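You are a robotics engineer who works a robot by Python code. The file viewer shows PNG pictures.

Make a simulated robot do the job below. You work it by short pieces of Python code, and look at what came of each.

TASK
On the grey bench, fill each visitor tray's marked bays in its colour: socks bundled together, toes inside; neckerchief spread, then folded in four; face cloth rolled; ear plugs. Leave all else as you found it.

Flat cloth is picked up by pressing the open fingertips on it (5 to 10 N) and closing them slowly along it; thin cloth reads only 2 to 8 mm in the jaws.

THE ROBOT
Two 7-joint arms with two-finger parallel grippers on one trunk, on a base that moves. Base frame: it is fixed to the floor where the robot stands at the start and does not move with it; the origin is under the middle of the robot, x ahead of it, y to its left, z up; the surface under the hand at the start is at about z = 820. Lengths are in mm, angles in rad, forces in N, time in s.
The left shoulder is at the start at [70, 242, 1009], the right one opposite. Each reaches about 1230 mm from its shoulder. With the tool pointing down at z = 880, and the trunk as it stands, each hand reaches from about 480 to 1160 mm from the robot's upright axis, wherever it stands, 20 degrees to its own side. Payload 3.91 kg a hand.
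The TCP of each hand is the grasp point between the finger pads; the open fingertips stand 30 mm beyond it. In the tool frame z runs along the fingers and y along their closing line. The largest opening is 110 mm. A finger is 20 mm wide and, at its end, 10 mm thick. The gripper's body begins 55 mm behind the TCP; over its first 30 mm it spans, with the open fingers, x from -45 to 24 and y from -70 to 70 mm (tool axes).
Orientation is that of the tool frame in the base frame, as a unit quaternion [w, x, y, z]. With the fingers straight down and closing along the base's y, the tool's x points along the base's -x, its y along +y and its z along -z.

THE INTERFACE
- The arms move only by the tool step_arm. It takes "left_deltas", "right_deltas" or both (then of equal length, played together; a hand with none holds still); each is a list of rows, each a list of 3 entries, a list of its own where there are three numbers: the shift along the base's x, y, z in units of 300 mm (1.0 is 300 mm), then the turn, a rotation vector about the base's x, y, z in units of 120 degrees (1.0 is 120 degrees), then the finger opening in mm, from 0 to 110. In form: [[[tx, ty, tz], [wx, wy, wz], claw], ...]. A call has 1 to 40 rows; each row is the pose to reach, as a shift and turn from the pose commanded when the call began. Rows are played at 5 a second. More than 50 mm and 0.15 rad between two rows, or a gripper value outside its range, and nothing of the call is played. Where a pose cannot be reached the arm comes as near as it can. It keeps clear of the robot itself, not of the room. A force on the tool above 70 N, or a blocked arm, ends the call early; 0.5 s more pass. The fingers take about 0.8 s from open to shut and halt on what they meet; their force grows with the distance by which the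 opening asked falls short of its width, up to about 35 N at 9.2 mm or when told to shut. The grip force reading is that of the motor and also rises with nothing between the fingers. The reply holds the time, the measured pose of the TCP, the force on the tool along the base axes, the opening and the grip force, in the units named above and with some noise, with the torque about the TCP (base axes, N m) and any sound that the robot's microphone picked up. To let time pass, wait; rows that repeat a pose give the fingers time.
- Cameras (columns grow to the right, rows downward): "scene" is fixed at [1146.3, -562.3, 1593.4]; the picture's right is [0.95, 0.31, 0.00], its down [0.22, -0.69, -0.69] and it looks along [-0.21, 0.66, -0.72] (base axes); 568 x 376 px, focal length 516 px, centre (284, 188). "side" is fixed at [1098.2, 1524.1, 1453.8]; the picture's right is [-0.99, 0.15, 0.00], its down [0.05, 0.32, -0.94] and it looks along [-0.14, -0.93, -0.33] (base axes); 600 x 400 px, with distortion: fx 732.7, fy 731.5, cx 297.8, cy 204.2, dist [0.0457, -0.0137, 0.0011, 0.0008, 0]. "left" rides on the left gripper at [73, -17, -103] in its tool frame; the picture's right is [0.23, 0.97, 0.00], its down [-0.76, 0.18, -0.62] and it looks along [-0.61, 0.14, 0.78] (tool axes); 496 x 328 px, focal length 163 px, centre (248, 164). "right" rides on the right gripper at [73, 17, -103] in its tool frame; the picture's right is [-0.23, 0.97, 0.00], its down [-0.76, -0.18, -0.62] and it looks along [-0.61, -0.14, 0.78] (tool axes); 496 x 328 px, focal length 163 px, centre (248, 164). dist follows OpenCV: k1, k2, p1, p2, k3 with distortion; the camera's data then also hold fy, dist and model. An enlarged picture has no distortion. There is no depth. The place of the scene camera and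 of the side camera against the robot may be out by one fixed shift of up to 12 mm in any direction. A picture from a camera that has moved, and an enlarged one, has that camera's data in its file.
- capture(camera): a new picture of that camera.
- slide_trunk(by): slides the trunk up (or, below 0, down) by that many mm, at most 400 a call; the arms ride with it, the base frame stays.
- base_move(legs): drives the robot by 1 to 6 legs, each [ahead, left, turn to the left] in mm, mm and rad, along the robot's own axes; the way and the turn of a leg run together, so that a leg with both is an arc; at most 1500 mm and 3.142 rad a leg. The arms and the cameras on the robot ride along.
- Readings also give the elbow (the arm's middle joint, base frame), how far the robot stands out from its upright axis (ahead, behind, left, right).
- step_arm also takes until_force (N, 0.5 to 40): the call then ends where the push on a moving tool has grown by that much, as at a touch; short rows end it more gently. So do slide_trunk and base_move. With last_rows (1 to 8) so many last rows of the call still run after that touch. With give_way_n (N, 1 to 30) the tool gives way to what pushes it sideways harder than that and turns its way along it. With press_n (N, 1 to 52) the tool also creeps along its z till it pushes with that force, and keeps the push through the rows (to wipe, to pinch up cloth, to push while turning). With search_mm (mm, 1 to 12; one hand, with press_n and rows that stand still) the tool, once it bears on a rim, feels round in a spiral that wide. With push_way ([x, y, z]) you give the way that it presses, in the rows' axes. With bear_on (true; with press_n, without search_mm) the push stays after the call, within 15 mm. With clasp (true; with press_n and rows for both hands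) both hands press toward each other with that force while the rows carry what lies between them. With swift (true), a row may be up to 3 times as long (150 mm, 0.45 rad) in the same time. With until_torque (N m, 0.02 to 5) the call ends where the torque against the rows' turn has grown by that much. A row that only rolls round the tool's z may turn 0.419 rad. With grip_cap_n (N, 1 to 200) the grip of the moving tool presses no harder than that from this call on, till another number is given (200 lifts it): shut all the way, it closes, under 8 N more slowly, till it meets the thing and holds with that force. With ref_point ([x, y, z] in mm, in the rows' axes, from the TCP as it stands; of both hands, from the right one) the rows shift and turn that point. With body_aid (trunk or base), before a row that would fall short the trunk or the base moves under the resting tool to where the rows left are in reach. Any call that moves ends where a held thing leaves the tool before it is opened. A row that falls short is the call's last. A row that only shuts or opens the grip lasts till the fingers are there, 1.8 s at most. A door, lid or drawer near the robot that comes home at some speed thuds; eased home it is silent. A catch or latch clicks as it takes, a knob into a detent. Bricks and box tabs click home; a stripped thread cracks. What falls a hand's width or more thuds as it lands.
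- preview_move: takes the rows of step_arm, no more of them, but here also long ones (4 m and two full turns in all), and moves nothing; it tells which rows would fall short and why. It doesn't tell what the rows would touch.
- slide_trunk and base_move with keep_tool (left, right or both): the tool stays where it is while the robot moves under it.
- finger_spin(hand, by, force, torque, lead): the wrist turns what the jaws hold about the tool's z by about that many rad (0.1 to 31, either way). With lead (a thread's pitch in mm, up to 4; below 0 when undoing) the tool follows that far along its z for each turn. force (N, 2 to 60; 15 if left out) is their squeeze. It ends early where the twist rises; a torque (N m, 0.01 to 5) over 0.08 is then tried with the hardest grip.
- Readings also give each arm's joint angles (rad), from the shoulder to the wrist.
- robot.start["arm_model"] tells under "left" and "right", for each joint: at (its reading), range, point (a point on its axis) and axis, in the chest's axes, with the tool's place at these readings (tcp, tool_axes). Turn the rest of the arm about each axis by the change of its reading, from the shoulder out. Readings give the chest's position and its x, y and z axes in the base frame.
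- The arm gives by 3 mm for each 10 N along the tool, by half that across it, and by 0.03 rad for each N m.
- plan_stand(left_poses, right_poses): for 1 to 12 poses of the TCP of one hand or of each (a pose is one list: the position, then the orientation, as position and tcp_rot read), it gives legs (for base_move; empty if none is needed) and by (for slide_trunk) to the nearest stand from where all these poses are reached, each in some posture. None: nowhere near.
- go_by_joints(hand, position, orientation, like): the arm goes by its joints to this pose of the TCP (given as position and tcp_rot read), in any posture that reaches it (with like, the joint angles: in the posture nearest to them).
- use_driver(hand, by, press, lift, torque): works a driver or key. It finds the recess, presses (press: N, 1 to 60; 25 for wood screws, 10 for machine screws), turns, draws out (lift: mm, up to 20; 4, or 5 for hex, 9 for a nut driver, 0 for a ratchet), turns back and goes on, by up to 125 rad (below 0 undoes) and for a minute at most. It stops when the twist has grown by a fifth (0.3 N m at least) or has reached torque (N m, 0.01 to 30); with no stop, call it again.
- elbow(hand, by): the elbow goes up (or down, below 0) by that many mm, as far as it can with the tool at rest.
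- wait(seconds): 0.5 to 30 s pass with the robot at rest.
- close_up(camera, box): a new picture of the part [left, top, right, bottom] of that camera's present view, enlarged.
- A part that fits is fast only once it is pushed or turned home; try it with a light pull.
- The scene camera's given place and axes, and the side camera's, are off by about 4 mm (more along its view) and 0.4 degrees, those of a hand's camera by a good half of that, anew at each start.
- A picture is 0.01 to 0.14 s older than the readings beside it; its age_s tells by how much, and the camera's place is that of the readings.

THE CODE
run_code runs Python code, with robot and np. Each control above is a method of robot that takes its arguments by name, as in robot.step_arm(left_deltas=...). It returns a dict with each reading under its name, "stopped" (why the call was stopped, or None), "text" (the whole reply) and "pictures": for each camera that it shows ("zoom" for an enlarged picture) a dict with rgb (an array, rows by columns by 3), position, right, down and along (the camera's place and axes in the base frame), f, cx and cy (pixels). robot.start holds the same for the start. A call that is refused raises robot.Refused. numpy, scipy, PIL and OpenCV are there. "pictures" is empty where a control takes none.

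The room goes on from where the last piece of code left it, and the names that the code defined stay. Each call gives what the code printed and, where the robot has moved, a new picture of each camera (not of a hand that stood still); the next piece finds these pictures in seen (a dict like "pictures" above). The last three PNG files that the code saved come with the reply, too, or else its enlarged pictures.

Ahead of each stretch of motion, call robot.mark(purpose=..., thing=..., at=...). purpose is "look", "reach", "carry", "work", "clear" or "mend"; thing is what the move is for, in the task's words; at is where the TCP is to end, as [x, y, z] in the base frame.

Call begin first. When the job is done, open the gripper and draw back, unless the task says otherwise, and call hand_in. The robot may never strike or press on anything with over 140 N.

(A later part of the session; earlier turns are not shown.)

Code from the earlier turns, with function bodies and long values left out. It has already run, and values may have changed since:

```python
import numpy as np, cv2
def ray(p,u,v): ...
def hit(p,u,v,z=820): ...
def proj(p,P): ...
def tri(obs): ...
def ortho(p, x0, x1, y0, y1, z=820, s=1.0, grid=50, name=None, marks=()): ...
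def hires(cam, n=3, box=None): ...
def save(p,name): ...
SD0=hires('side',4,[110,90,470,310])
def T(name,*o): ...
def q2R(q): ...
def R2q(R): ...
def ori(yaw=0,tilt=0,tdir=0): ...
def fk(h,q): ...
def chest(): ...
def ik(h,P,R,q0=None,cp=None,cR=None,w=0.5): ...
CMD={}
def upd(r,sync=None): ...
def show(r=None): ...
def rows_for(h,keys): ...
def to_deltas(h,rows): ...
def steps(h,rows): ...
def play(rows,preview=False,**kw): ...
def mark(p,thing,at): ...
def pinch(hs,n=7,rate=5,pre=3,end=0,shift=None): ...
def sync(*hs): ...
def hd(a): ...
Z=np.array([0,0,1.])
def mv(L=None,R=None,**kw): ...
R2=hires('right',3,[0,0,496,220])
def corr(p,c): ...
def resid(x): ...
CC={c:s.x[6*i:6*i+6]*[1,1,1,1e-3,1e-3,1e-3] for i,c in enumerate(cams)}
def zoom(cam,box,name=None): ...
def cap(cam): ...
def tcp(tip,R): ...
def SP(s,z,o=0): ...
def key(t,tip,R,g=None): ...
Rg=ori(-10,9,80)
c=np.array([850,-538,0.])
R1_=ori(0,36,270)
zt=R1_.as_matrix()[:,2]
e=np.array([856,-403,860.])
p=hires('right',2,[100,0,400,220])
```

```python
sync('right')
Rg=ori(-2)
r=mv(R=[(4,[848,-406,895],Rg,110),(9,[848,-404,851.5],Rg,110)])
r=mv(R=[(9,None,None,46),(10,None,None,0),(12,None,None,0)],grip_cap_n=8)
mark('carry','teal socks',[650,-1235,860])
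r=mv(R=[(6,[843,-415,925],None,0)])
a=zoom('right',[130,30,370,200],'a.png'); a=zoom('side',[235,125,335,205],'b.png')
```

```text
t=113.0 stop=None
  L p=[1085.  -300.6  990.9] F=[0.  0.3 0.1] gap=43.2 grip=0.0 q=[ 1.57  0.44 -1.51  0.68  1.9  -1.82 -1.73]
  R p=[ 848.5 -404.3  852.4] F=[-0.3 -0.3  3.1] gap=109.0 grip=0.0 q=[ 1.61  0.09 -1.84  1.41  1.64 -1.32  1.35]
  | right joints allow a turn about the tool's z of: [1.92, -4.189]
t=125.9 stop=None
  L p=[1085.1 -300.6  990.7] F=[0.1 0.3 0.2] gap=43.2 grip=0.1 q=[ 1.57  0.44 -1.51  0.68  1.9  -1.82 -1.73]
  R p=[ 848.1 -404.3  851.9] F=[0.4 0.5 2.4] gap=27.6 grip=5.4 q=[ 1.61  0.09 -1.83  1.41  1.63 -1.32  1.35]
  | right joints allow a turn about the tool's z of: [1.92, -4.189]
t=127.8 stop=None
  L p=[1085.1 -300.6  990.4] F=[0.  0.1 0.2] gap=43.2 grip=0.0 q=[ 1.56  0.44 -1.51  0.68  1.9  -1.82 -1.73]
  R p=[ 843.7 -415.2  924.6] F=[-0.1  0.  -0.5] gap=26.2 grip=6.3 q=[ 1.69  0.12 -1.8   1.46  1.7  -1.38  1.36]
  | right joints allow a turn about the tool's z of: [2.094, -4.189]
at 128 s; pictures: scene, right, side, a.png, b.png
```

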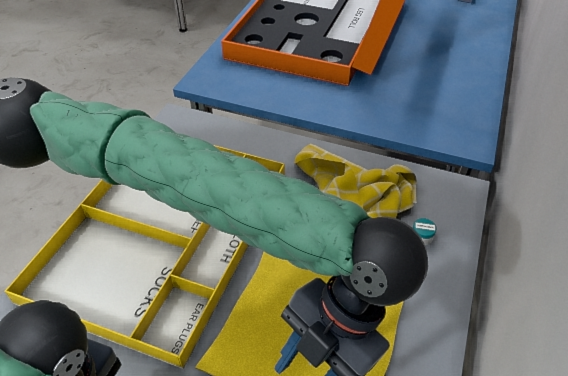

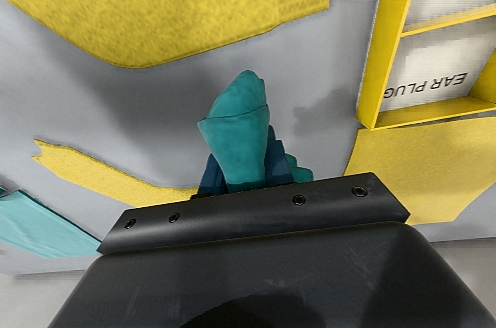

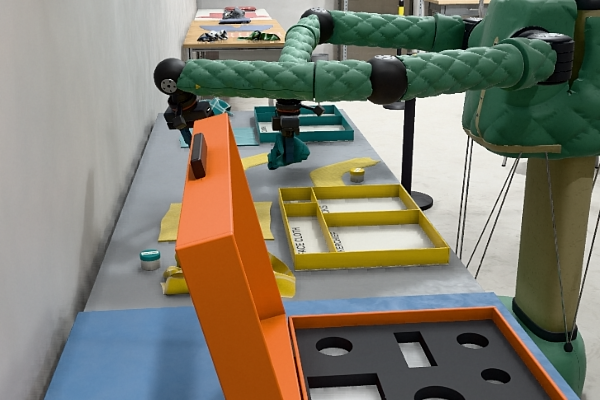

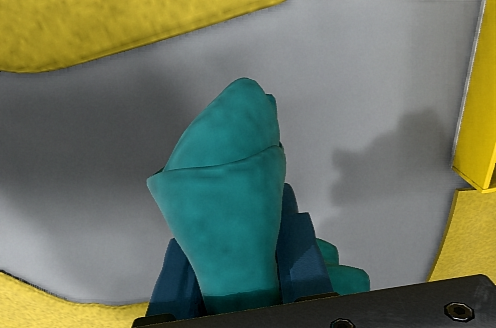

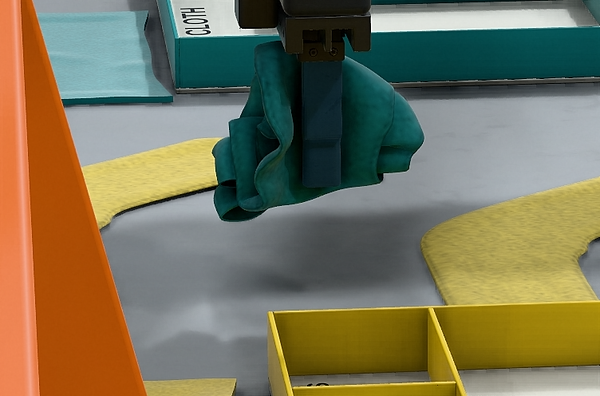

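```python
pl=cap('left'); uv=proj(pl,[850,-415,915]); print(uv)
a=zoom('left',[uv[0]-45,uv[1]-30,uv[0]+45,uv[1]+30],'a.png')
a=zoom('side',[258,125,320,180],'b.png')
```

```text
[165.94 151.68]
at 128 s; pictures: a.png, b.png
```

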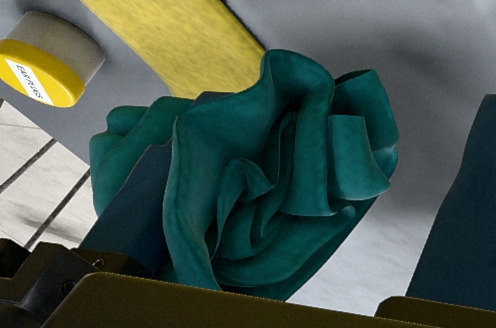

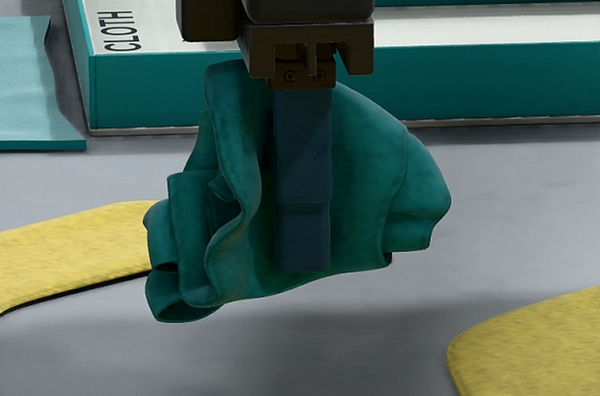

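```python
e1=np.array([-0.9987,0.051,0]); e2=np.array([-0.051,-0.9987,0])
TY=np.array([909.5,161.6,0]); TG=np.array([877.8,-902.7,0])
def bay(T,n): return T+{'socks':e1*204.5+e2*340,'neck':e1*204.5+e2*119,'face':e1*43+e2*160,'ear':e1*43+e2*381}[n]
b=bay(TG,'socks'); print(b)
sync('right')
mark('carry','teal socks',b+Z*858)
r=mv(R=[(6,[815,-540,965],None,0),(14,[735,-900,980],ori(-3),0),(23,b+[8,25,945],None,0),(27,b+Z*900,None,0),(32,b+Z*857,None,0)])
mark('clear','teal socks',b+Z*960)
r=mv(R=[(3,b+Z*858,None,60),(5,b+Z*866,None,90),(11,b+[-15,10,975],None,90)],grip_cap_n=200)
a=zoom('right',[130,20,370,190],'a.png'); a=zoom('side',[270,90,340,135],'b.png')
```

```text
[  656.23 -1231.83     0.  ]
t=135.6 stop=None
  L p=[1084.9 -302.7  991.3] F=[0.3 0.3 0.1] gap=43.2 grip=0.1 q=[ 1.56  0.43 -1.51  0.65  1.9  -1.82 -1.75]
  R p=[  655.6 -1233.8   857.6] F=[ 0.1 -0.3  2. ] gap=26.2 grip=6.2 q=[ 1.69  1.56 -1.9   1.96  1.48 -1.36  0.47]
  | right joints allow a turn about the tool's z of: [2.443, -3.316]
t=139.4 stop=None
  L p=[1084.9 -302.7  991.3] F=[0.2 0.2 0.1] gap=43.2 grip=0.1 q=[ 1.56  0.43 -1.51  0.65  1.9  -1.82 -1.75]
  R p=[  641.  -1221.8   975.3] F=[ 0.  -0.3  0.4] gap=89.8 grip=0.2 q=[ 1.75  1.6  -1.73  2.03  1.57 -1.58  0.49]
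  | right joints allow a turn about the tool's z of: [2.443, -3.491]
at 139 s; pictures: scene, right, side, a.png, b.png
```

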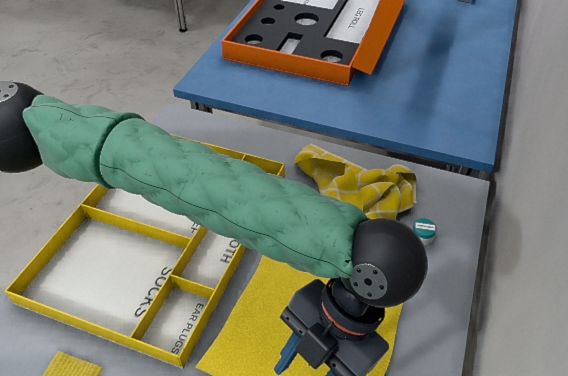

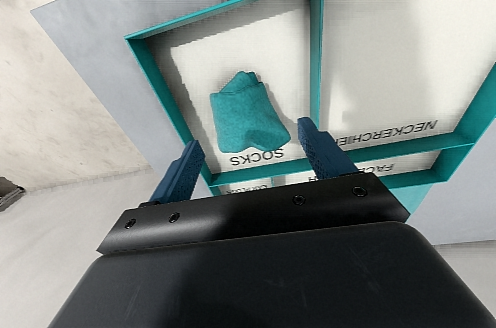

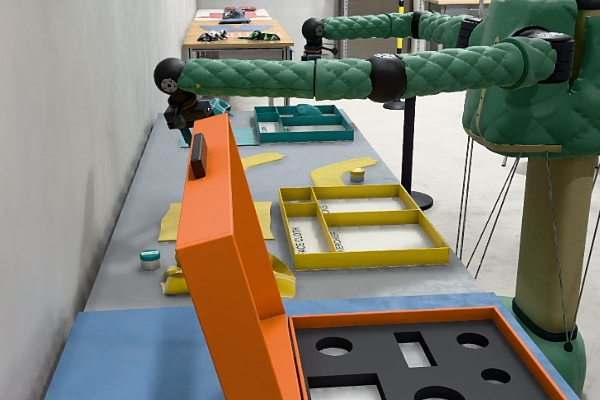

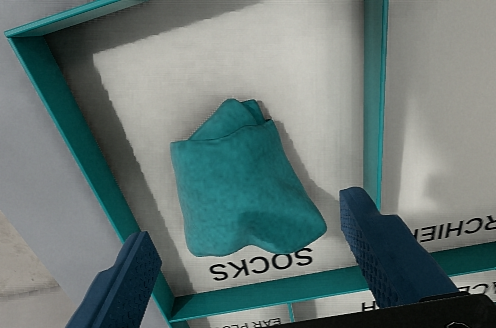

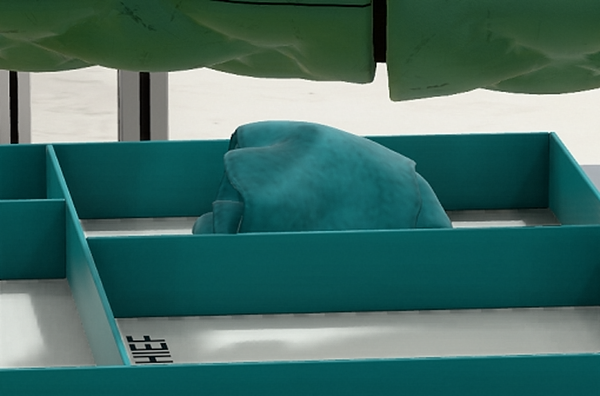

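```python
R3=hires('right',3,[0,0,496,220])
R2c=corr(R2,CC['right']); SDc=corr(SD0,CC['side'])
s1=hit(SDc,1082,284,825); s2=hit(R2c,364,165,825); print(s1,s2)
toeA=(s1+s2)/2*[1,1,0]; print(toeA)
gL=np.array([730.5,-396,856.]); gR=toeA+hd(32)*85+Z*856; print(gR)
sync()
L=[(14,gL+[20,10,75],ori(-90),44),(21,gL,None,44)]
R=[(8,[620,-950,975],ori(14),66),(16,gR+[2,-20,65],ori(32),44),(21,gR,None,44)]
mv(L,R,preview=True)
mark('reach','yellow sock',gR-[0,0,4])
r=mv(L,R)
```

```text
[ 526.49 -620.53  825.  ] [ 548.71 -663.52  825.  ]
[ 537.6  -642.02    0.  ]
[ 609.68 -596.98  856.  ]
left rows 23 max step 32.7 0.06
right rows 23 max step 48.7 0.048
every row is in reach
t=145.1 stop=None
  L p=[ 730.4 -393.9  855.4] F=[0.4 0.  0.4] gap=43.2 grip=0.0 q=[ 1.47  0.92 -1.69  2.05  1.42 -1.42 -0.43]
  R p=[ 609.2 -597.2  856.7] F=[ 0.3 -0.1  0.2] gap=43.7 grip=0.1 q=[ 1.54  0.52 -1.79  2.19  1.4  -1.4   1.14]
  | left joints allow a turn about the tool's z of: [2.443, -3.491] right joints allow a turn about the tool's z of: [1.92, -4.014]
at 145 s; pictures: scene, right, left, side, 233_zoom.png, 234_zoom.png, 235_zoom.png
```

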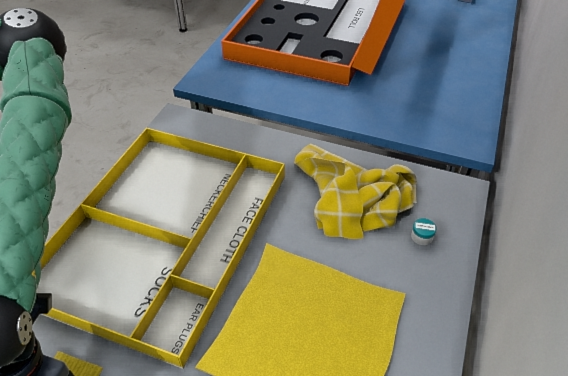

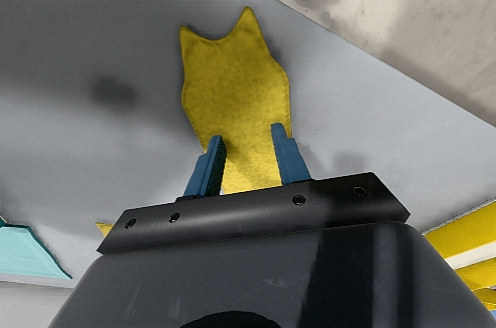

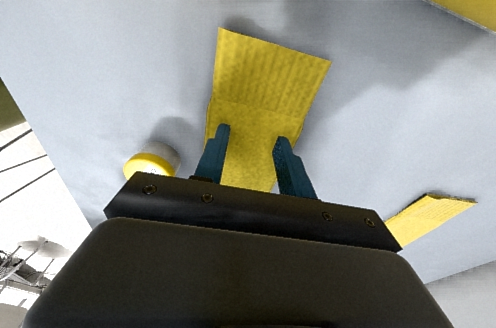

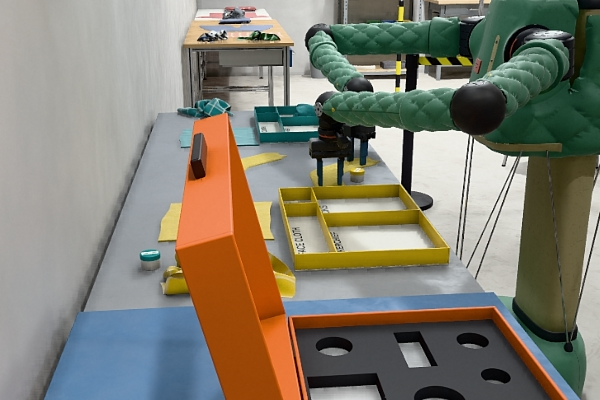

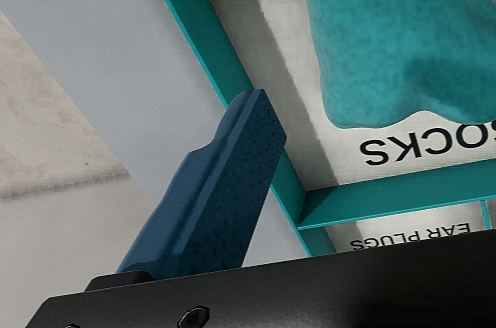

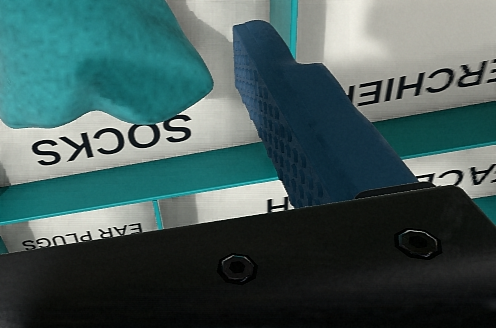

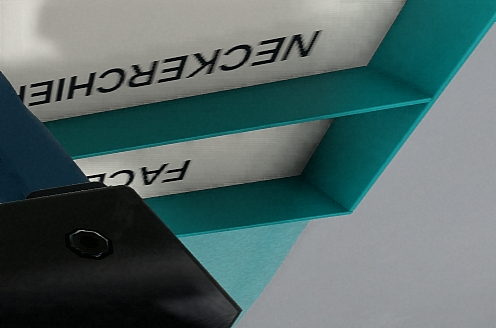

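```python
toeC=np.array([817.,-750,0]); uc=hd(32)
r=pinch(['left','right'],rate=7,pre=3)
pL=CMD['left'][0].copy(); pR=CMD['right'][0].copy()
tL=np.array([1002.5,-494,862]); tR=toeC+uc*86+Z*862
ov=np.array([16,-9,0.])
mark('carry','yellow sock',tR)
def path(p,t): return [(6,p+[8,-3,70],None,0),(13,(p+t)/2*[1,1,0]+Z*955,None,0),(20,t+ov+Z*50,None,0),(24,t+ov*0.6+Z*22,None,0),(28,t,None,0)]
r=mv(path(pL,tL),path(pR,tR))
a=zoom('right',[130,0,370,200],'a.png'); b=zoom('left',[130,0,370,200],'b.png'); a=zoom('side',[200,130,310,200],'c.png')
```

```text
t=157.0 stop=None
  L p=[ 730.5 -394.1  852.5] F=[-0.6 -1.   6.9] gap=6.7 grip=4.7 q=[ 1.47  0.92 -1.68  2.05  1.42 -1.42 -0.44]
  R p=[ 610.  -597.6  852.1] F=[-0.7  0.2  6.7] gap=3.1 grip=33.2 q=[ 1.53  0.52 -1.8   2.18  1.39 -1.4   1.13]
  | left joints allow a turn about the tool's z of: [2.443, -3.491] right joints allow a turn about the tool's z of: [1.92, -4.014]
t=163.6 stop=None
  L p=[1002.6 -494.3  858.6] F=[ 0.2 -0.1  1.4] gap=3.1 grip=35.4 q=[ 1.48  0.47 -1.62  1.29  1.51 -1.44 -0.75]
  R p=[ 889.3 -703.9  859. ] F=[0.1 0.1 1.2] gap=3.1 grip=32.7 q=[ 1.54  0.58 -1.73  1.64  1.52 -1.39  0.52]
  | left joints allow a turn about the tool's z of: [2.094, -3.665] right joints allow a turn about the tool's z of: [2.443, -3.491]
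at 164 s; pictures: scene, right, left, side, a.png, b.png, c.png
```

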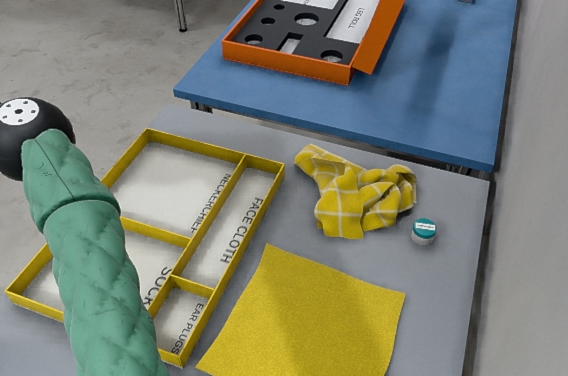

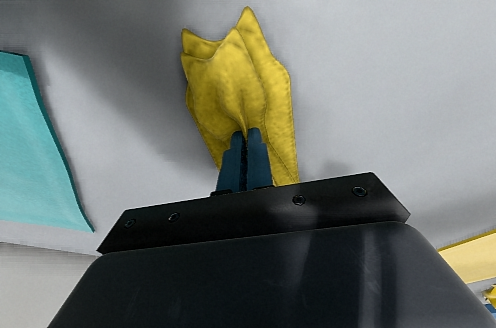

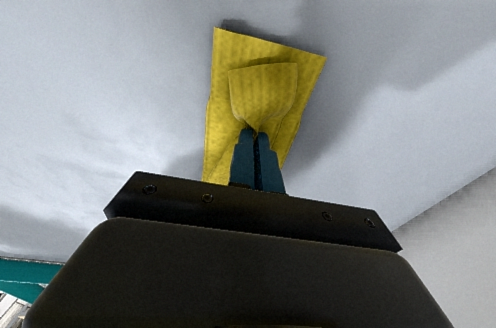

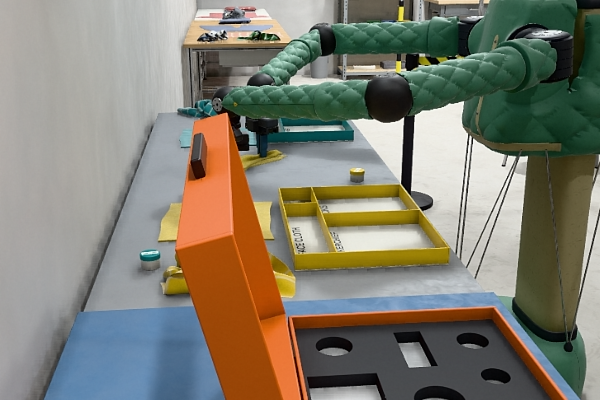

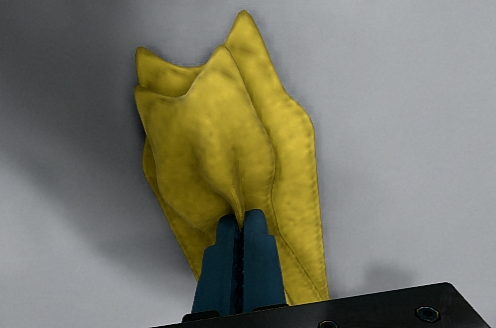

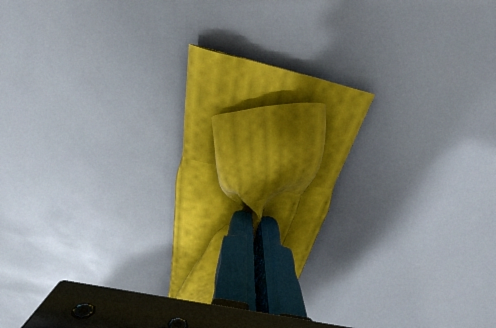

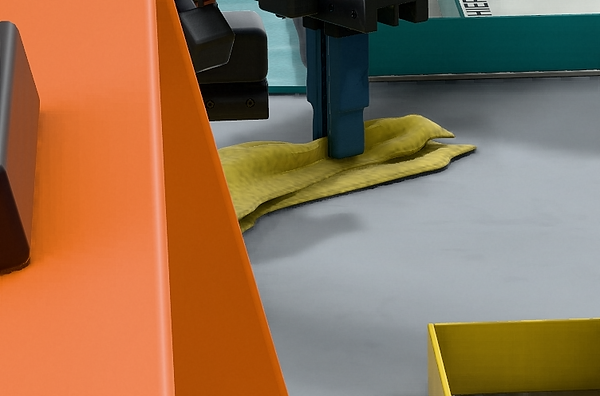

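```python
sync()
pL=CMD['left'][0].copy(); pR=CMD['right'][0].copy()
toeB=toeC.copy(); u=hd(32)
def SP(s,z,o=0): return toeB+u*s+Z*z+hd(122)*o
mark('clear','yellow sock',pR+Z*45)
r=mv([(1,None,None,14),(2,None,None,30),(3,None,None,46)],[(1,None,None,14),(2,None,None,30),(3,None,None,46)])
mark('reach','yellow sock toes',SP(28,853))
Rg=ori(-58,6,32)
r=mv([(4,pL+[0,0,45],None,46),(18,[790,-240,985],ori(-55,22,-55),70)],[(4,pR+[0,0,42],None,46),(19,tcp(SP(27,880),Rg),Rg,58)])
a=zoom('side',[230,130,310,185],'a.png')
p=hires('right',2,[100,0,496,220]); ortho(p,770,1060,-820,-540,z=828,s=3,name='b.png',grid=20,marks=[SP(s,0) for s in range(0,200,20)])
```

```text
t=170.0 stop=None
  L p=[1002.7 -493.6  858.1] F=[0.5 0.1 1. ] gap=46.1 grip=0.1 q=[ 1.48  0.47 -1.62  1.29  1.51 -1.44 -0.76]
  R p=[ 889.1 -704.1  859. ] F=[0.1 0.1 0.3] gap=46.1 grip=0.0 q=[ 1.54  0.58 -1.73  1.64  1.52 -1.39  0.52]
  | left joints allow a turn about the tool's z of: [2.094, -3.665] right joints allow a turn about the tool's z of: [2.443, -3.491]
t=175.6 stop=None
  L p=[ 789.7 -240.2  985.1] F=[0.1 0.2 0.2] gap=71.0 grip=0.0 q=[ 1.48  1.22 -1.47  1.97  1.63 -1.22 -0.24]
  R p=[ 837.2 -737.5  909.3] F=[-0.1 -0.1  0.2] gap=58.3 grip=0.0 q=[ 1.58  0.72 -1.7   1.85  1.48 -1.36  2.15]
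  | left joints allow a turn about the tool's z of: [2.618, -3.142] right joints allow a turn about the tool's z of: [0.873, -5.061]
at 176 s; pictures: scene, right, left, side, a.png, b.png
```

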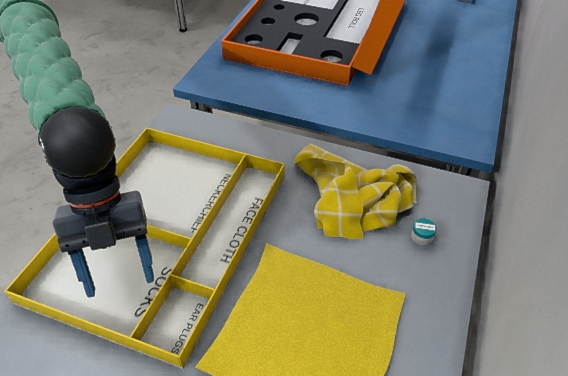

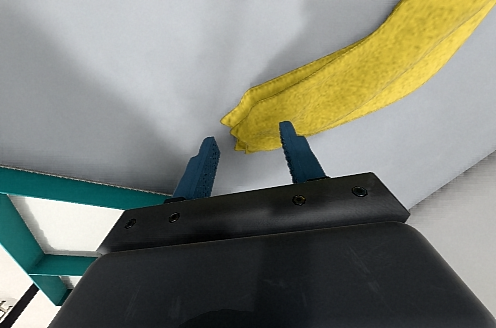

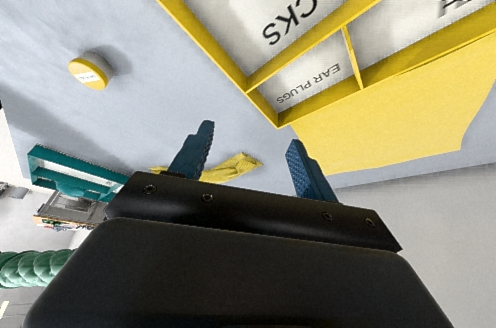

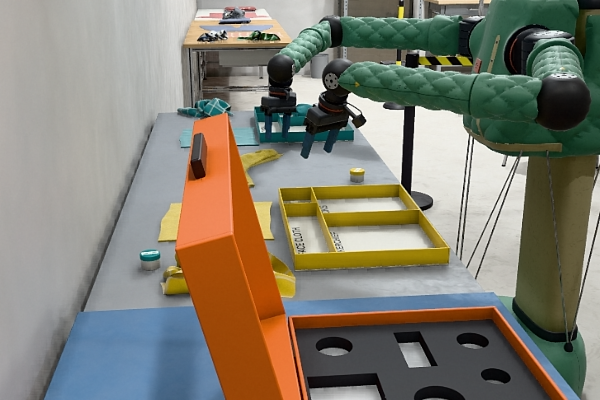

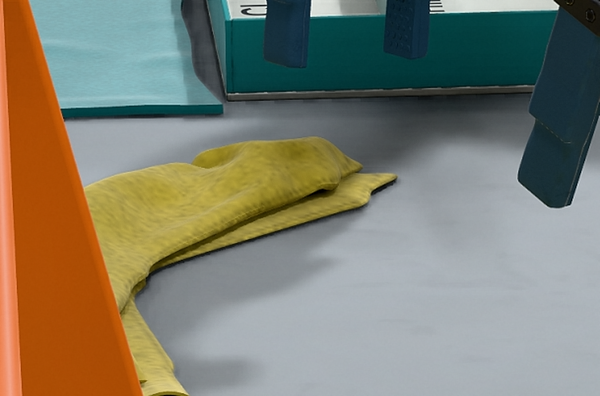

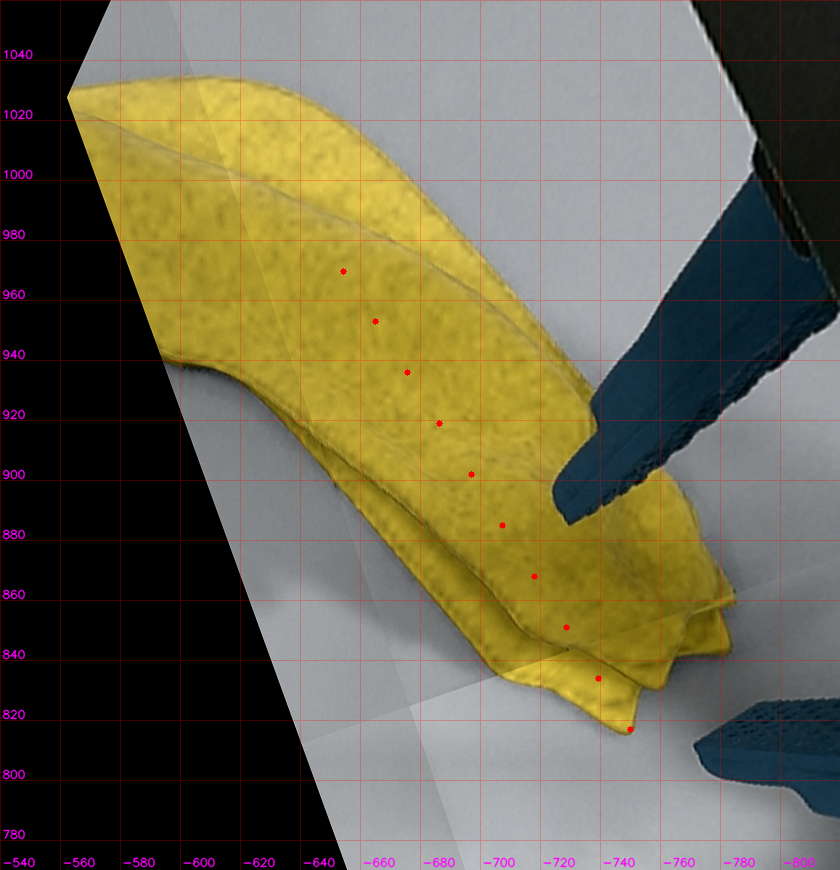

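```python
toeB=np.array([829.,-766,0]); u=hd(40)
def SP(s,z,o=0): return toeB+u*s+Z*z+hd(130)*o
sync()
Rg=ori(-50,5.5,40)
r=mv(R=[key(5,SP(28,850),Rg,58),key(9,SP(28,825),Rg,58)])
r=pinch(['right'],n=8,rate=7,pre=3,shift={'right':u*20-Z*1.5})
mark('work','yellow socks',tcp(SP(130,848),ori(-50,35,220)))
r=mv(R=[key(4,SP(64,850),ori(-50,8,220),0),key(8,SP(92,874),ori(-50,22,220),0)])
a=zoom('right',[130,30,370,200],'a.png'); a=zoom('side',[225,125,305,180],'b.png')
```

```text
t=177.9 stop=None
  L p=[ 789.7 -240.   985.2] F=[0.1 0.4 0. ] gap=71.0 grip=0.0 q=[ 1.48  1.22 -1.47  1.97  1.63 -1.22 -0.24]
  R p=[ 848.2 -749.9  855.4] F=[0.3 0.1 0.5] gap=58.3 grip=0.0 q=[ 1.53  0.72 -1.73  1.8   1.44 -1.3   1.98]
  | right joints allow a turn about the tool's z of: [1.047, -4.887]
t=180.4 stop=None
  L p=[ 789.7 -240.1  984.9] F=[0.1 0.5 0. ] gap=71.0 grip=0.1 q=[ 1.48  1.22 -1.47  1.97  1.63 -1.22 -0.24]
  R p=[ 864.  -736.7  853.1] F=[-1.4 -1.3  7.9] gap=6.7 grip=6.4 q=[ 1.52  0.68 -1.72  1.75  1.45 -1.31  1.96]
  | right joints allow a turn about the tool's z of: [1.047, -4.887]
t=182.4 stop=None
  L p=[ 789.8 -240.3  985.2] F=[0.2 0.2 0.1] gap=71.0 grip=0.0 q=[ 1.49  1.22 -1.47  1.98  1.63 -1.23 -0.23]
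  R p=[ 908.  -699.6  898.7] F=[-0.2  0.  -0.3] gap=6.2 grip=4.4 q=[ 1.6   0.42 -1.77  1.39  1.72 -1.76  1.84]
  | right joints allow a turn about the tool's z of: [1.222, -4.712]
at 182 s; pictures: scene, right, side, a.png, b.png
```

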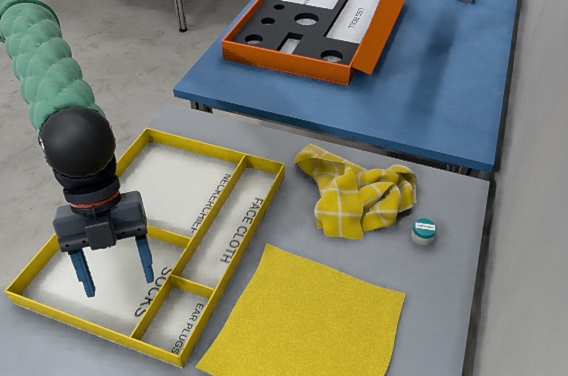

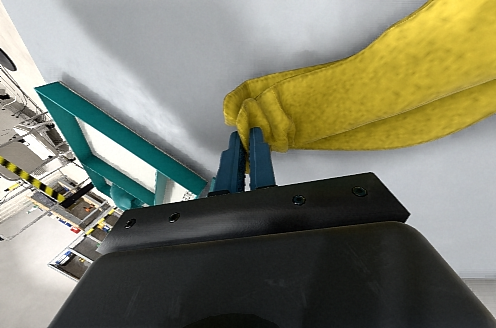

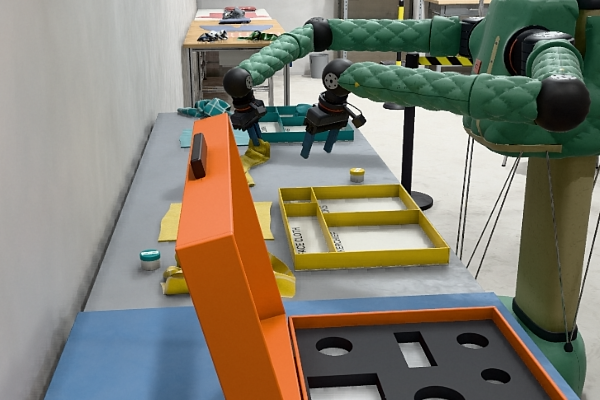

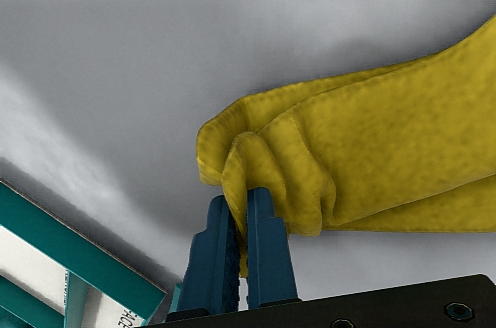

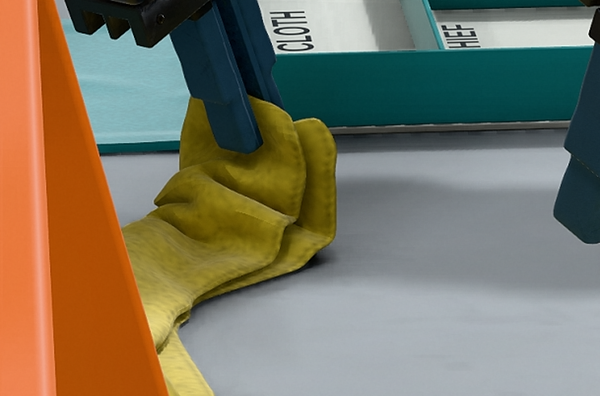

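```python
R1_=ori(-50,35,220); zt=R1_.as_matrix()[:,2]; e=SP(132,848)
r=mv(R=[key(3,SP(120,871),ori(-50,30,220),0),key(7,e,R1_,0),key(8,e,R1_,20)])
mark('reach','yellow socks',SP(100,857))
r=mv(R=[key(4,e-zt*38,R1_,20),key(12,SP(100,888),ori(-50,7,40),38)])
a=zoom('right',[130,30,370,200],'a.png'); a=zoom('side',[225,130,305,185],'b.png')
p=hires('right',2,[100,0,496,220]); ortho(p,830,1060,-780,-540,z=835,s=3,name='c.png',grid=20,marks=[SP(s,0) for s in range(60,220,20)])
```

```text
t=184.5 stop=None
  L p=[ 789.7 -239.9  985. ] F=[0.  0.2 0.2] gap=71.0 grip=0.1 q=[ 1.51  1.22 -1.49  1.98  1.64 -1.22 -0.23]
  R p=[ 943.8 -670.3  869.4] F=[-0.3 -0.4  0.4] gap=20.2 grip=0.1 q=[ 1.62  0.22 -1.96  1.09  1.87 -1.86  1.71]
  | right joints allow a turn about the tool's z of: [1.396, -4.712]
t=187.3 stop=None
  L p=[ 789.6 -239.7  984.7] F=[-0.1  0.6 -0.1] gap=71.0 grip=0.0 q=[ 1.5   1.22 -1.49  1.97  1.64 -1.22 -0.24]
  R p=[ 902.8 -703.8  914.6] F=[ 0.1 -0.2  0.2] gap=38.4 grip=0.1 q=[ 1.69  0.6  -1.84  1.66  1.6  -1.24  1.94]
  | right joints allow a turn about the tool's z of: [1.047, -4.887]
at 187 s; pictures: scene, right, side, a.png, b.png, c.png
```

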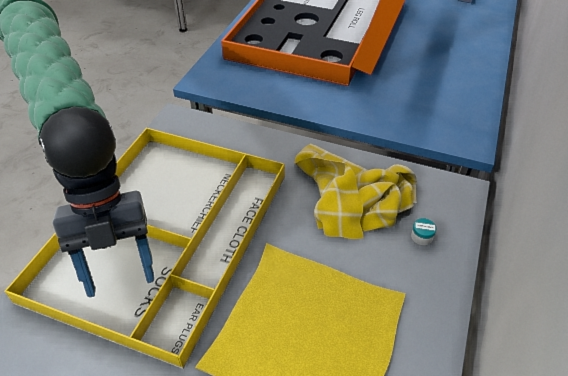

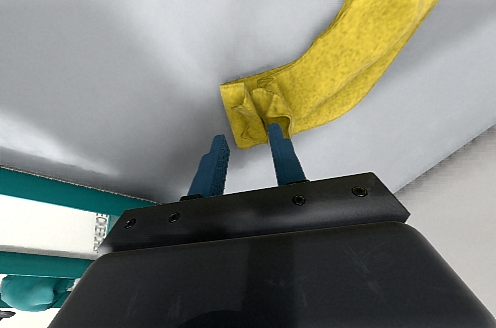

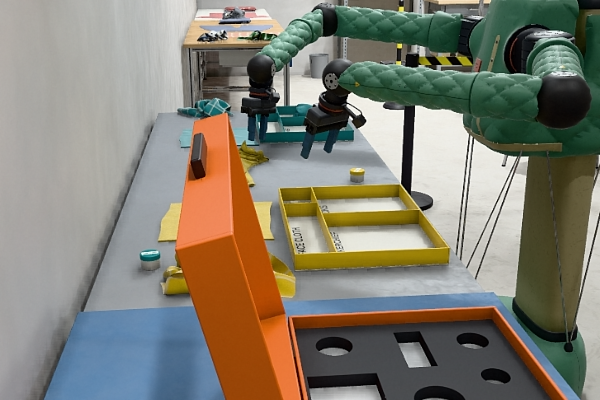

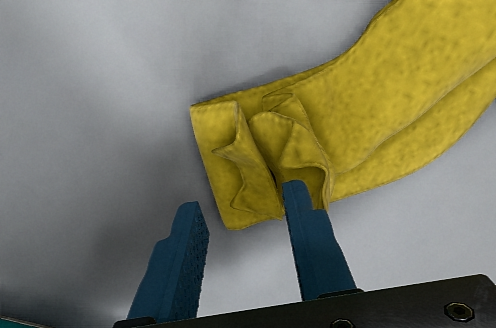

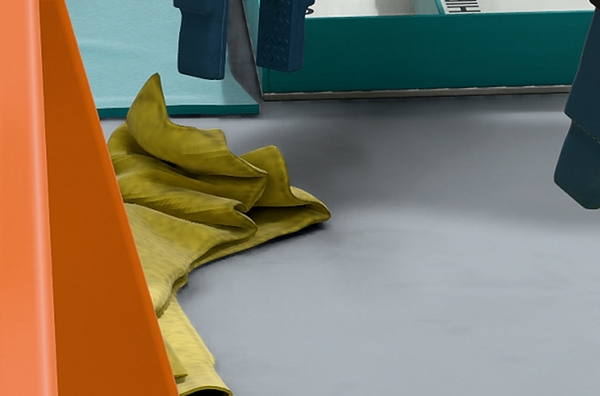

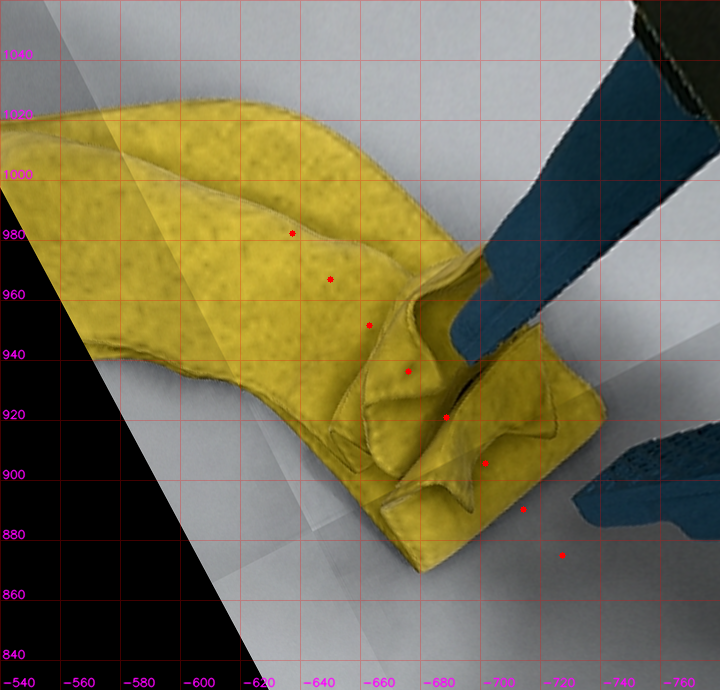

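```python
sync('right')
Rg=ori(-50,7,40)
r=mv(R=[key(4,SP(76,858),Rg,44),key(7,SP(90,842),Rg,44),key(11,SP(103,829),Rg,44)])
r=pinch(['right'],n=7,rate=6,pre=3,shift={'right':u*6-Z*1.5})
mark('work','yellow socks',tcp(SP(200,848,8),ori(-42,38,228)))
r=mv(R=[key(4,SP(124,856,0),ori(-50,6,220),0),key(8,SP(156,882,1),ori(-48,22,222),0)])
a=zoom('right',[130,30,370,200],'a.png')
pl=cap('left'); uv=proj(pl,SP(150,850)); print(uv)
a=zoom('left',[uv[0]-45,uv[1]-30,uv[0]+45,uv[1]+30],'b.png')
```

```text
t=189.9 stop=None
  L p=[ 789.7 -240.   984.9] F=[0.3 0.5 0. ] gap=71.0 grip=0.0 q=[ 1.5   1.22 -1.49  1.97  1.64 -1.21 -0.24]
  R p=[ 904.7 -702.5  858.5] F=[ 0.  -0.3  1. ] gap=42.2 grip=0.0 q=[ 1.63  0.58 -1.87  1.64  1.55 -1.19  1.94]
  | right joints allow a turn about the tool's z of: [1.047, -4.887]
t=198.0 stop=None
  L p=[ 789.6 -240.   985.2] F=[0.5 0.5 0.3] gap=71.0 grip=0.0 q=[ 1.5   1.22 -1.49  1.97  1.64 -1.21 -0.24]
  R p=[ 910.3 -698.4  854. ] F=[-1.  -0.7  8. ] gap=6.5 grip=7.1 q=[ 1.61  0.57 -1.86  1.62  1.54 -1.19  1.93]
  | right joints allow a turn about the tool's z of: [1.047, -4.887]
t=200.2 stop=None
  L p=[ 789.7 -240.3  985.3] F=[ 0.2  0.3 -0.1] gap=71.0 grip=0.0 q=[ 1.51  1.22 -1.49  1.98  1.63 -1.22 -0.23]
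  R p=[ 956.4 -657.4  906.8] F=[-0.4 -0.2 -0.2] gap=5.8 grip=5.6 q=[ 1.66  0.28 -1.88  1.2   1.8  -1.71  1.72]
  | right joints allow a turn about the tool's z of: [1.396, -4.712]
[191.99 182.57]
at 200 s; pictures: scene, right, side, a.png, b.png
```

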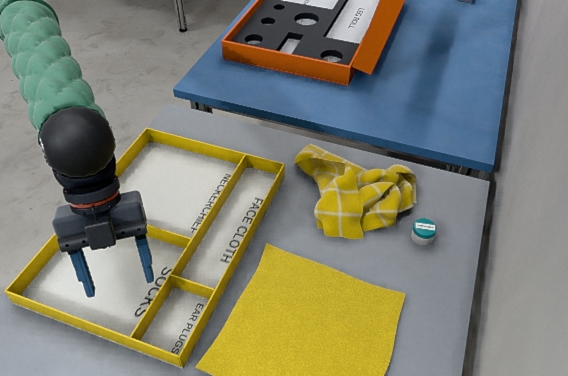

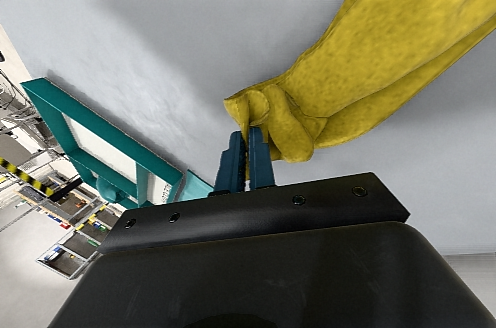

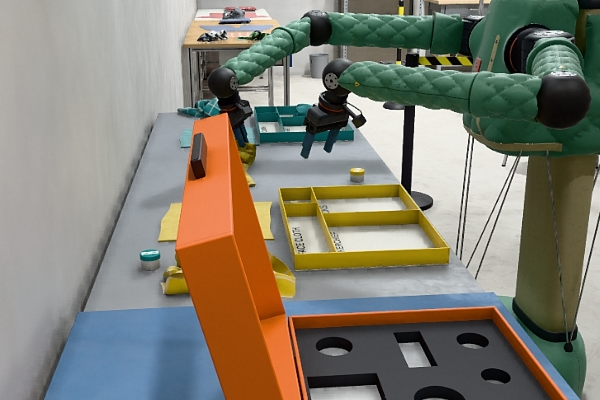

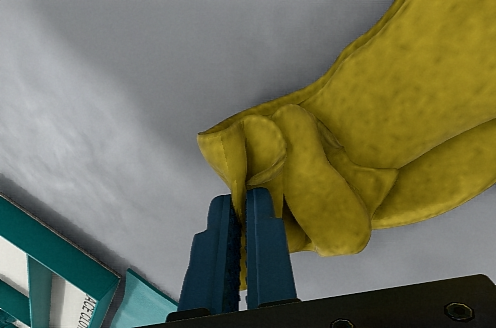

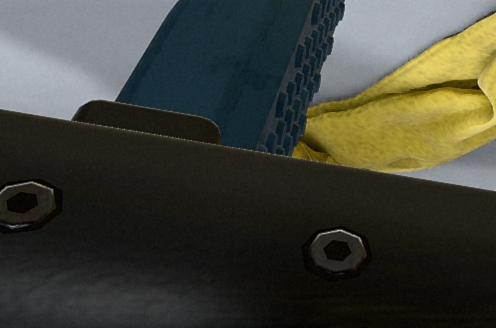

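```python
R1_=ori(-42,38,228); zt=R1_.as_matrix()[:,2]; e=SP(208,848,6)
r=mv(R=[key(4,SP(194,876,3),ori(-45,33,225),0),key(8,e,R1_,0),key(9,e,R1_,24)])
mark('reach','yellow socks',SP(172,860,3))
r=mv(R=[key(4,e-zt*38,R1_,24),key(12,SP(168,895,2),ori(-42,8,48),46)])
a=zoom('right',[130,30,370,200],'a.png')
p=hires('right',2,[100,0,496,220]); ortho(p,880,1080,-740,-470,z=838,s=3,name='c.png',grid=20,marks=[SP(s,0) for s in range(120,240,20)])
```

```text
t=202.4 stop=None
  L p=[ 789.6 -240.1  985.2] F=[0.3 0.3 0. ] gap=71.0 grip=0.1 q=[ 1.51  1.22 -1.49  1.98  1.63 -1.22 -0.23]
  R p=[ 996.9 -613.3  868.9] F=[-0.2 -0.2  0.3] gap=23.8 grip=0.0 q=[ 1.57  0.   -1.97  0.74  1.78 -1.95  1.44]
  | right joints allow a turn about the tool's z of: [1.571, -4.363]
t=205.9 stop=None
  L p=[ 789.8 -240.1  985. ] F=[0.  0.4 0.2] gap=71.0 grip=0.1 q=[ 1.52  1.22 -1.5   1.98  1.64 -1.22 -0.24]
  R p=[ 953.7 -659.6  921.6] F=[-0.1  0.1  0.2] gap=46.8 grip=0.1 q=[ 1.67  0.49 -1.81  1.5   1.64 -1.24  1.73]
  | right joints allow a turn about the tool's z of: [1.222, -4.712]
at 206 s; pictures: scene, right, side, a.png, c.png
```

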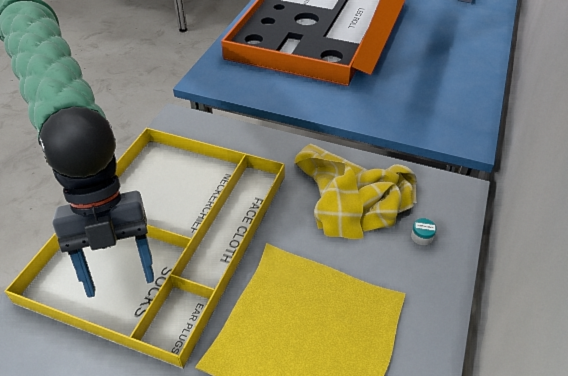

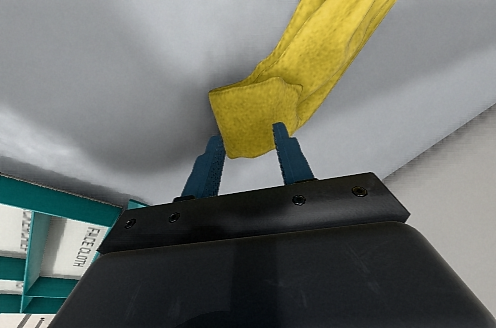

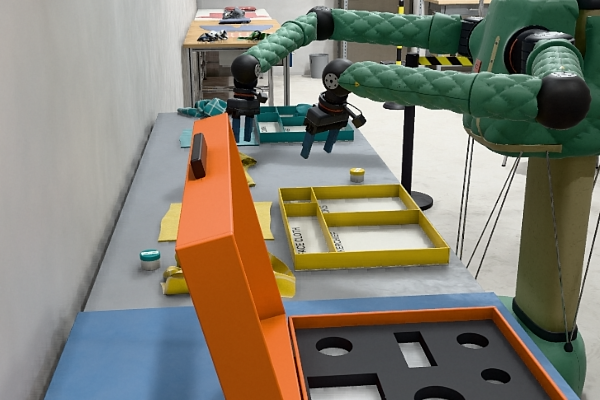

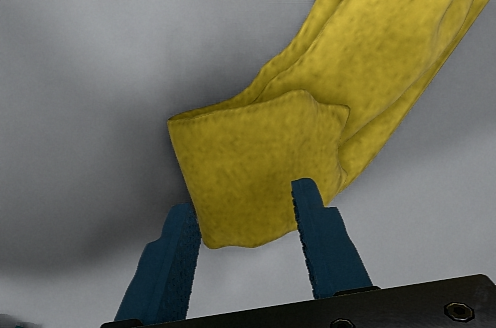

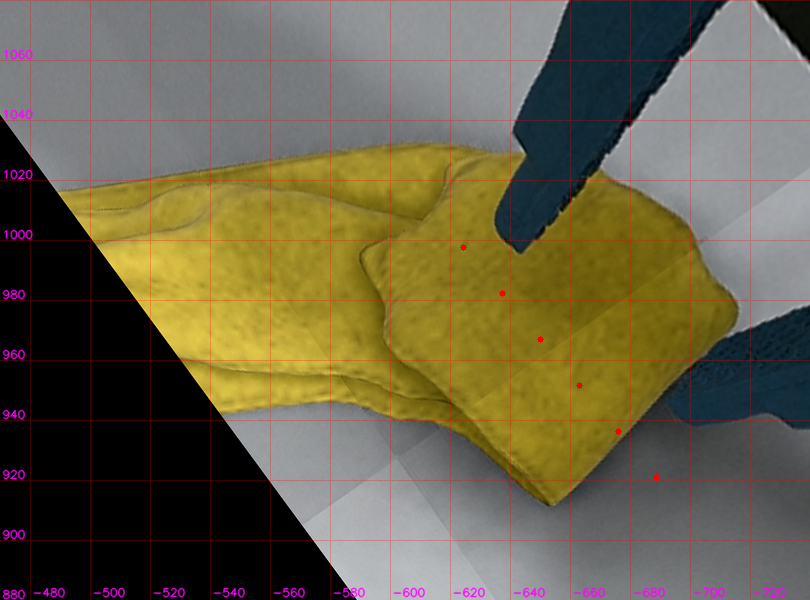

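```python
sync('right')
Rg=ori(-43,9,47); c=np.array([961,-668,0.])
r=mv(R=[key(4,c+Z*858,Rg,56),key(8,c+Z*830,Rg,56)])
r=pinch(['right'],n=7,rate=8,pre=3,shift={'right':hd(47)*8-Z*2.5})
mark('work','yellow socks',tcp([990,-552,854],ori(-4,38,266)))
r=mv(R=[key(4,[976,-648,858],ori(-36,4,234),0),key(9,[987,-612,884],ori(-18,20,252),0)])
a=zoom('right',[130,30,370,200],'a.png')
pl=cap('left'); uv=proj(pl,[987,-590,850]); print(uv)
a=zoom('left',[uv[0]-45,uv[1]-30,uv[0]+45,uv[1]+30],'b.png')
```

```text
t=207.8 stop=None
  L p=[ 789.7 -240.   985.1] F=[0.1 0.5 0.3] gap=71.0 grip=0.0 q=[ 1.51  1.22 -1.5   1.98  1.64 -1.22 -0.24]
  R p=[ 958.3 -671.2  860. ] F=[-0.1 -0.2  1.5] gap=56.6 grip=0.1 q=[ 1.61  0.49 -1.84  1.48  1.59 -1.18  1.74]
  | right joints allow a turn about the tool's z of: [1.222, -4.712]
t=210.5 stop=None
  L p=[ 789.7 -240.1  985. ] F=[-0.1  0.4  0.1] gap=71.0 grip=0.1 q=[ 1.51  1.22 -1.5   1.97  1.64 -1.22 -0.24]
  R p=[ 963.4 -664.3  858.3] F=[-0.6 -0.2  6.9] gap=8.4 grip=25.1 q=[ 1.6   0.48 -1.83  1.46  1.59 -1.17  1.74]
  | right joints allow a turn about the tool's z of: [1.222, -4.712]
t=212.7 stop=None
  L p=[ 790.1 -240.   985.1] F=[0.3 0.6 0. ] gap=71.0 grip=0.0 q=[ 1.51  1.22 -1.5   1.98  1.64 -1.22 -0.23]
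  R p=[ 990.1 -602.3  909.1] F=[-0.1  0.  -0.6] gap=8.2 grip=23.5 q=[ 1.67  0.16 -1.92  1.11  1.68 -1.65  1.23]
  | right joints allow a turn about the tool's z of: [1.745, -4.189]
[215.86 182.  ]
at 213 s; pictures: scene, right, side, a.png, b.png
```

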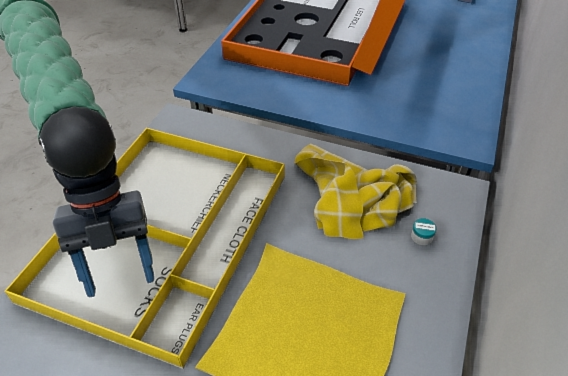

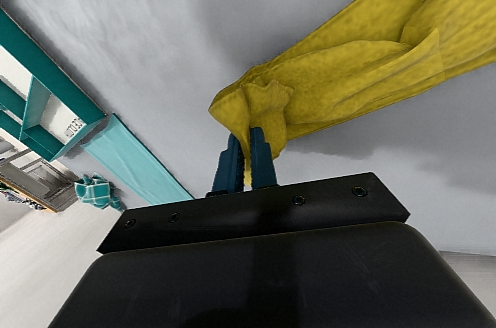

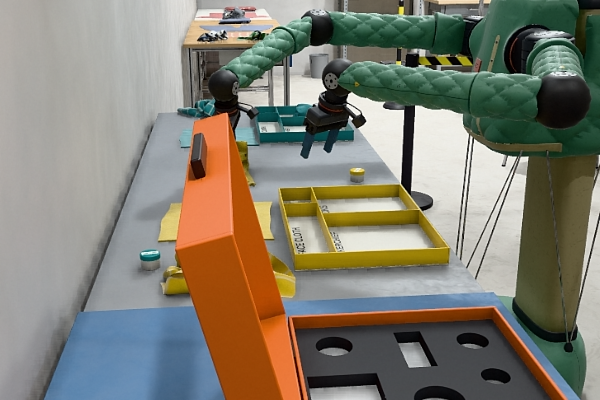

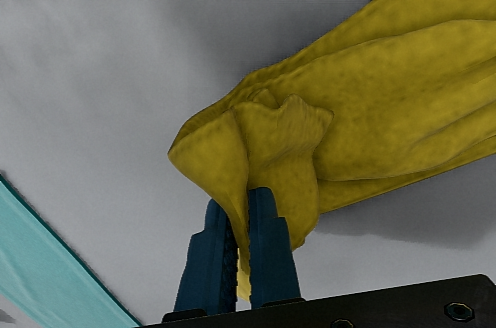

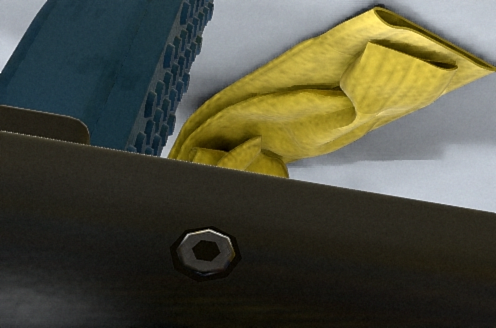

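```python
R1_=ori(0,36,270); zt=R1_.as_matrix()[:,2]; e=np.array([989,-545,851.])
r=mv(R=[key(5,[989,-566,874],ori(-6,30,264),0),key(9,e,R1_,0),key(10,e,R1_,26)])
mark('reach','yellow socks',[990,-590,860])
r=mv(R=[key(4,e-zt*40,R1_,26),key(12,[990,-588,900],ori(-6,9,84),52)])
a=zoom('right',[130,30,370,200],'a.png')
p=hires('right',2,[100,0,496,220]); ortho(p,900,1080,-680,-390,z=838,s=3,name='c.png',grid=20)
```

```text
t=215.1 stop=None
  L p=[ 790.1 -239.9  985. ] F=[0.2 0.2 0. ] gap=71.0 grip=0.1 q=[ 1.52  1.22 -1.5   1.98  1.64 -1.22 -0.23]
  R p=[ 989.4 -527.9  872.8] F=[ 0.  -0.2 -0.2] gap=26.2 grip=0.2 q=[ 1.64 -0.06 -2.04  0.95  1.56 -1.75  0.97]
  | right joints allow a turn about the tool's z of: [1.92, -3.84]
t=218.1 stop=None
  L p=[ 790.2 -239.5  984.8] F=[0.2 0.6 0. ] gap=71.0 grip=0.0 q=[ 1.51  1.22 -1.5   1.98  1.64 -1.21 -0.24]
  R p=[ 989.6 -593.   926.8] F=[ 0.2 -0.1  0.1] gap=52.3 grip=0.0 q=[ 1.62  0.35 -1.73  1.3   1.72 -1.3   1.03]
  | right joints allow a turn about the tool's z of: [1.92, -4.014]
at 218 s; pictures: scene, right, side, a.png, c.png
```

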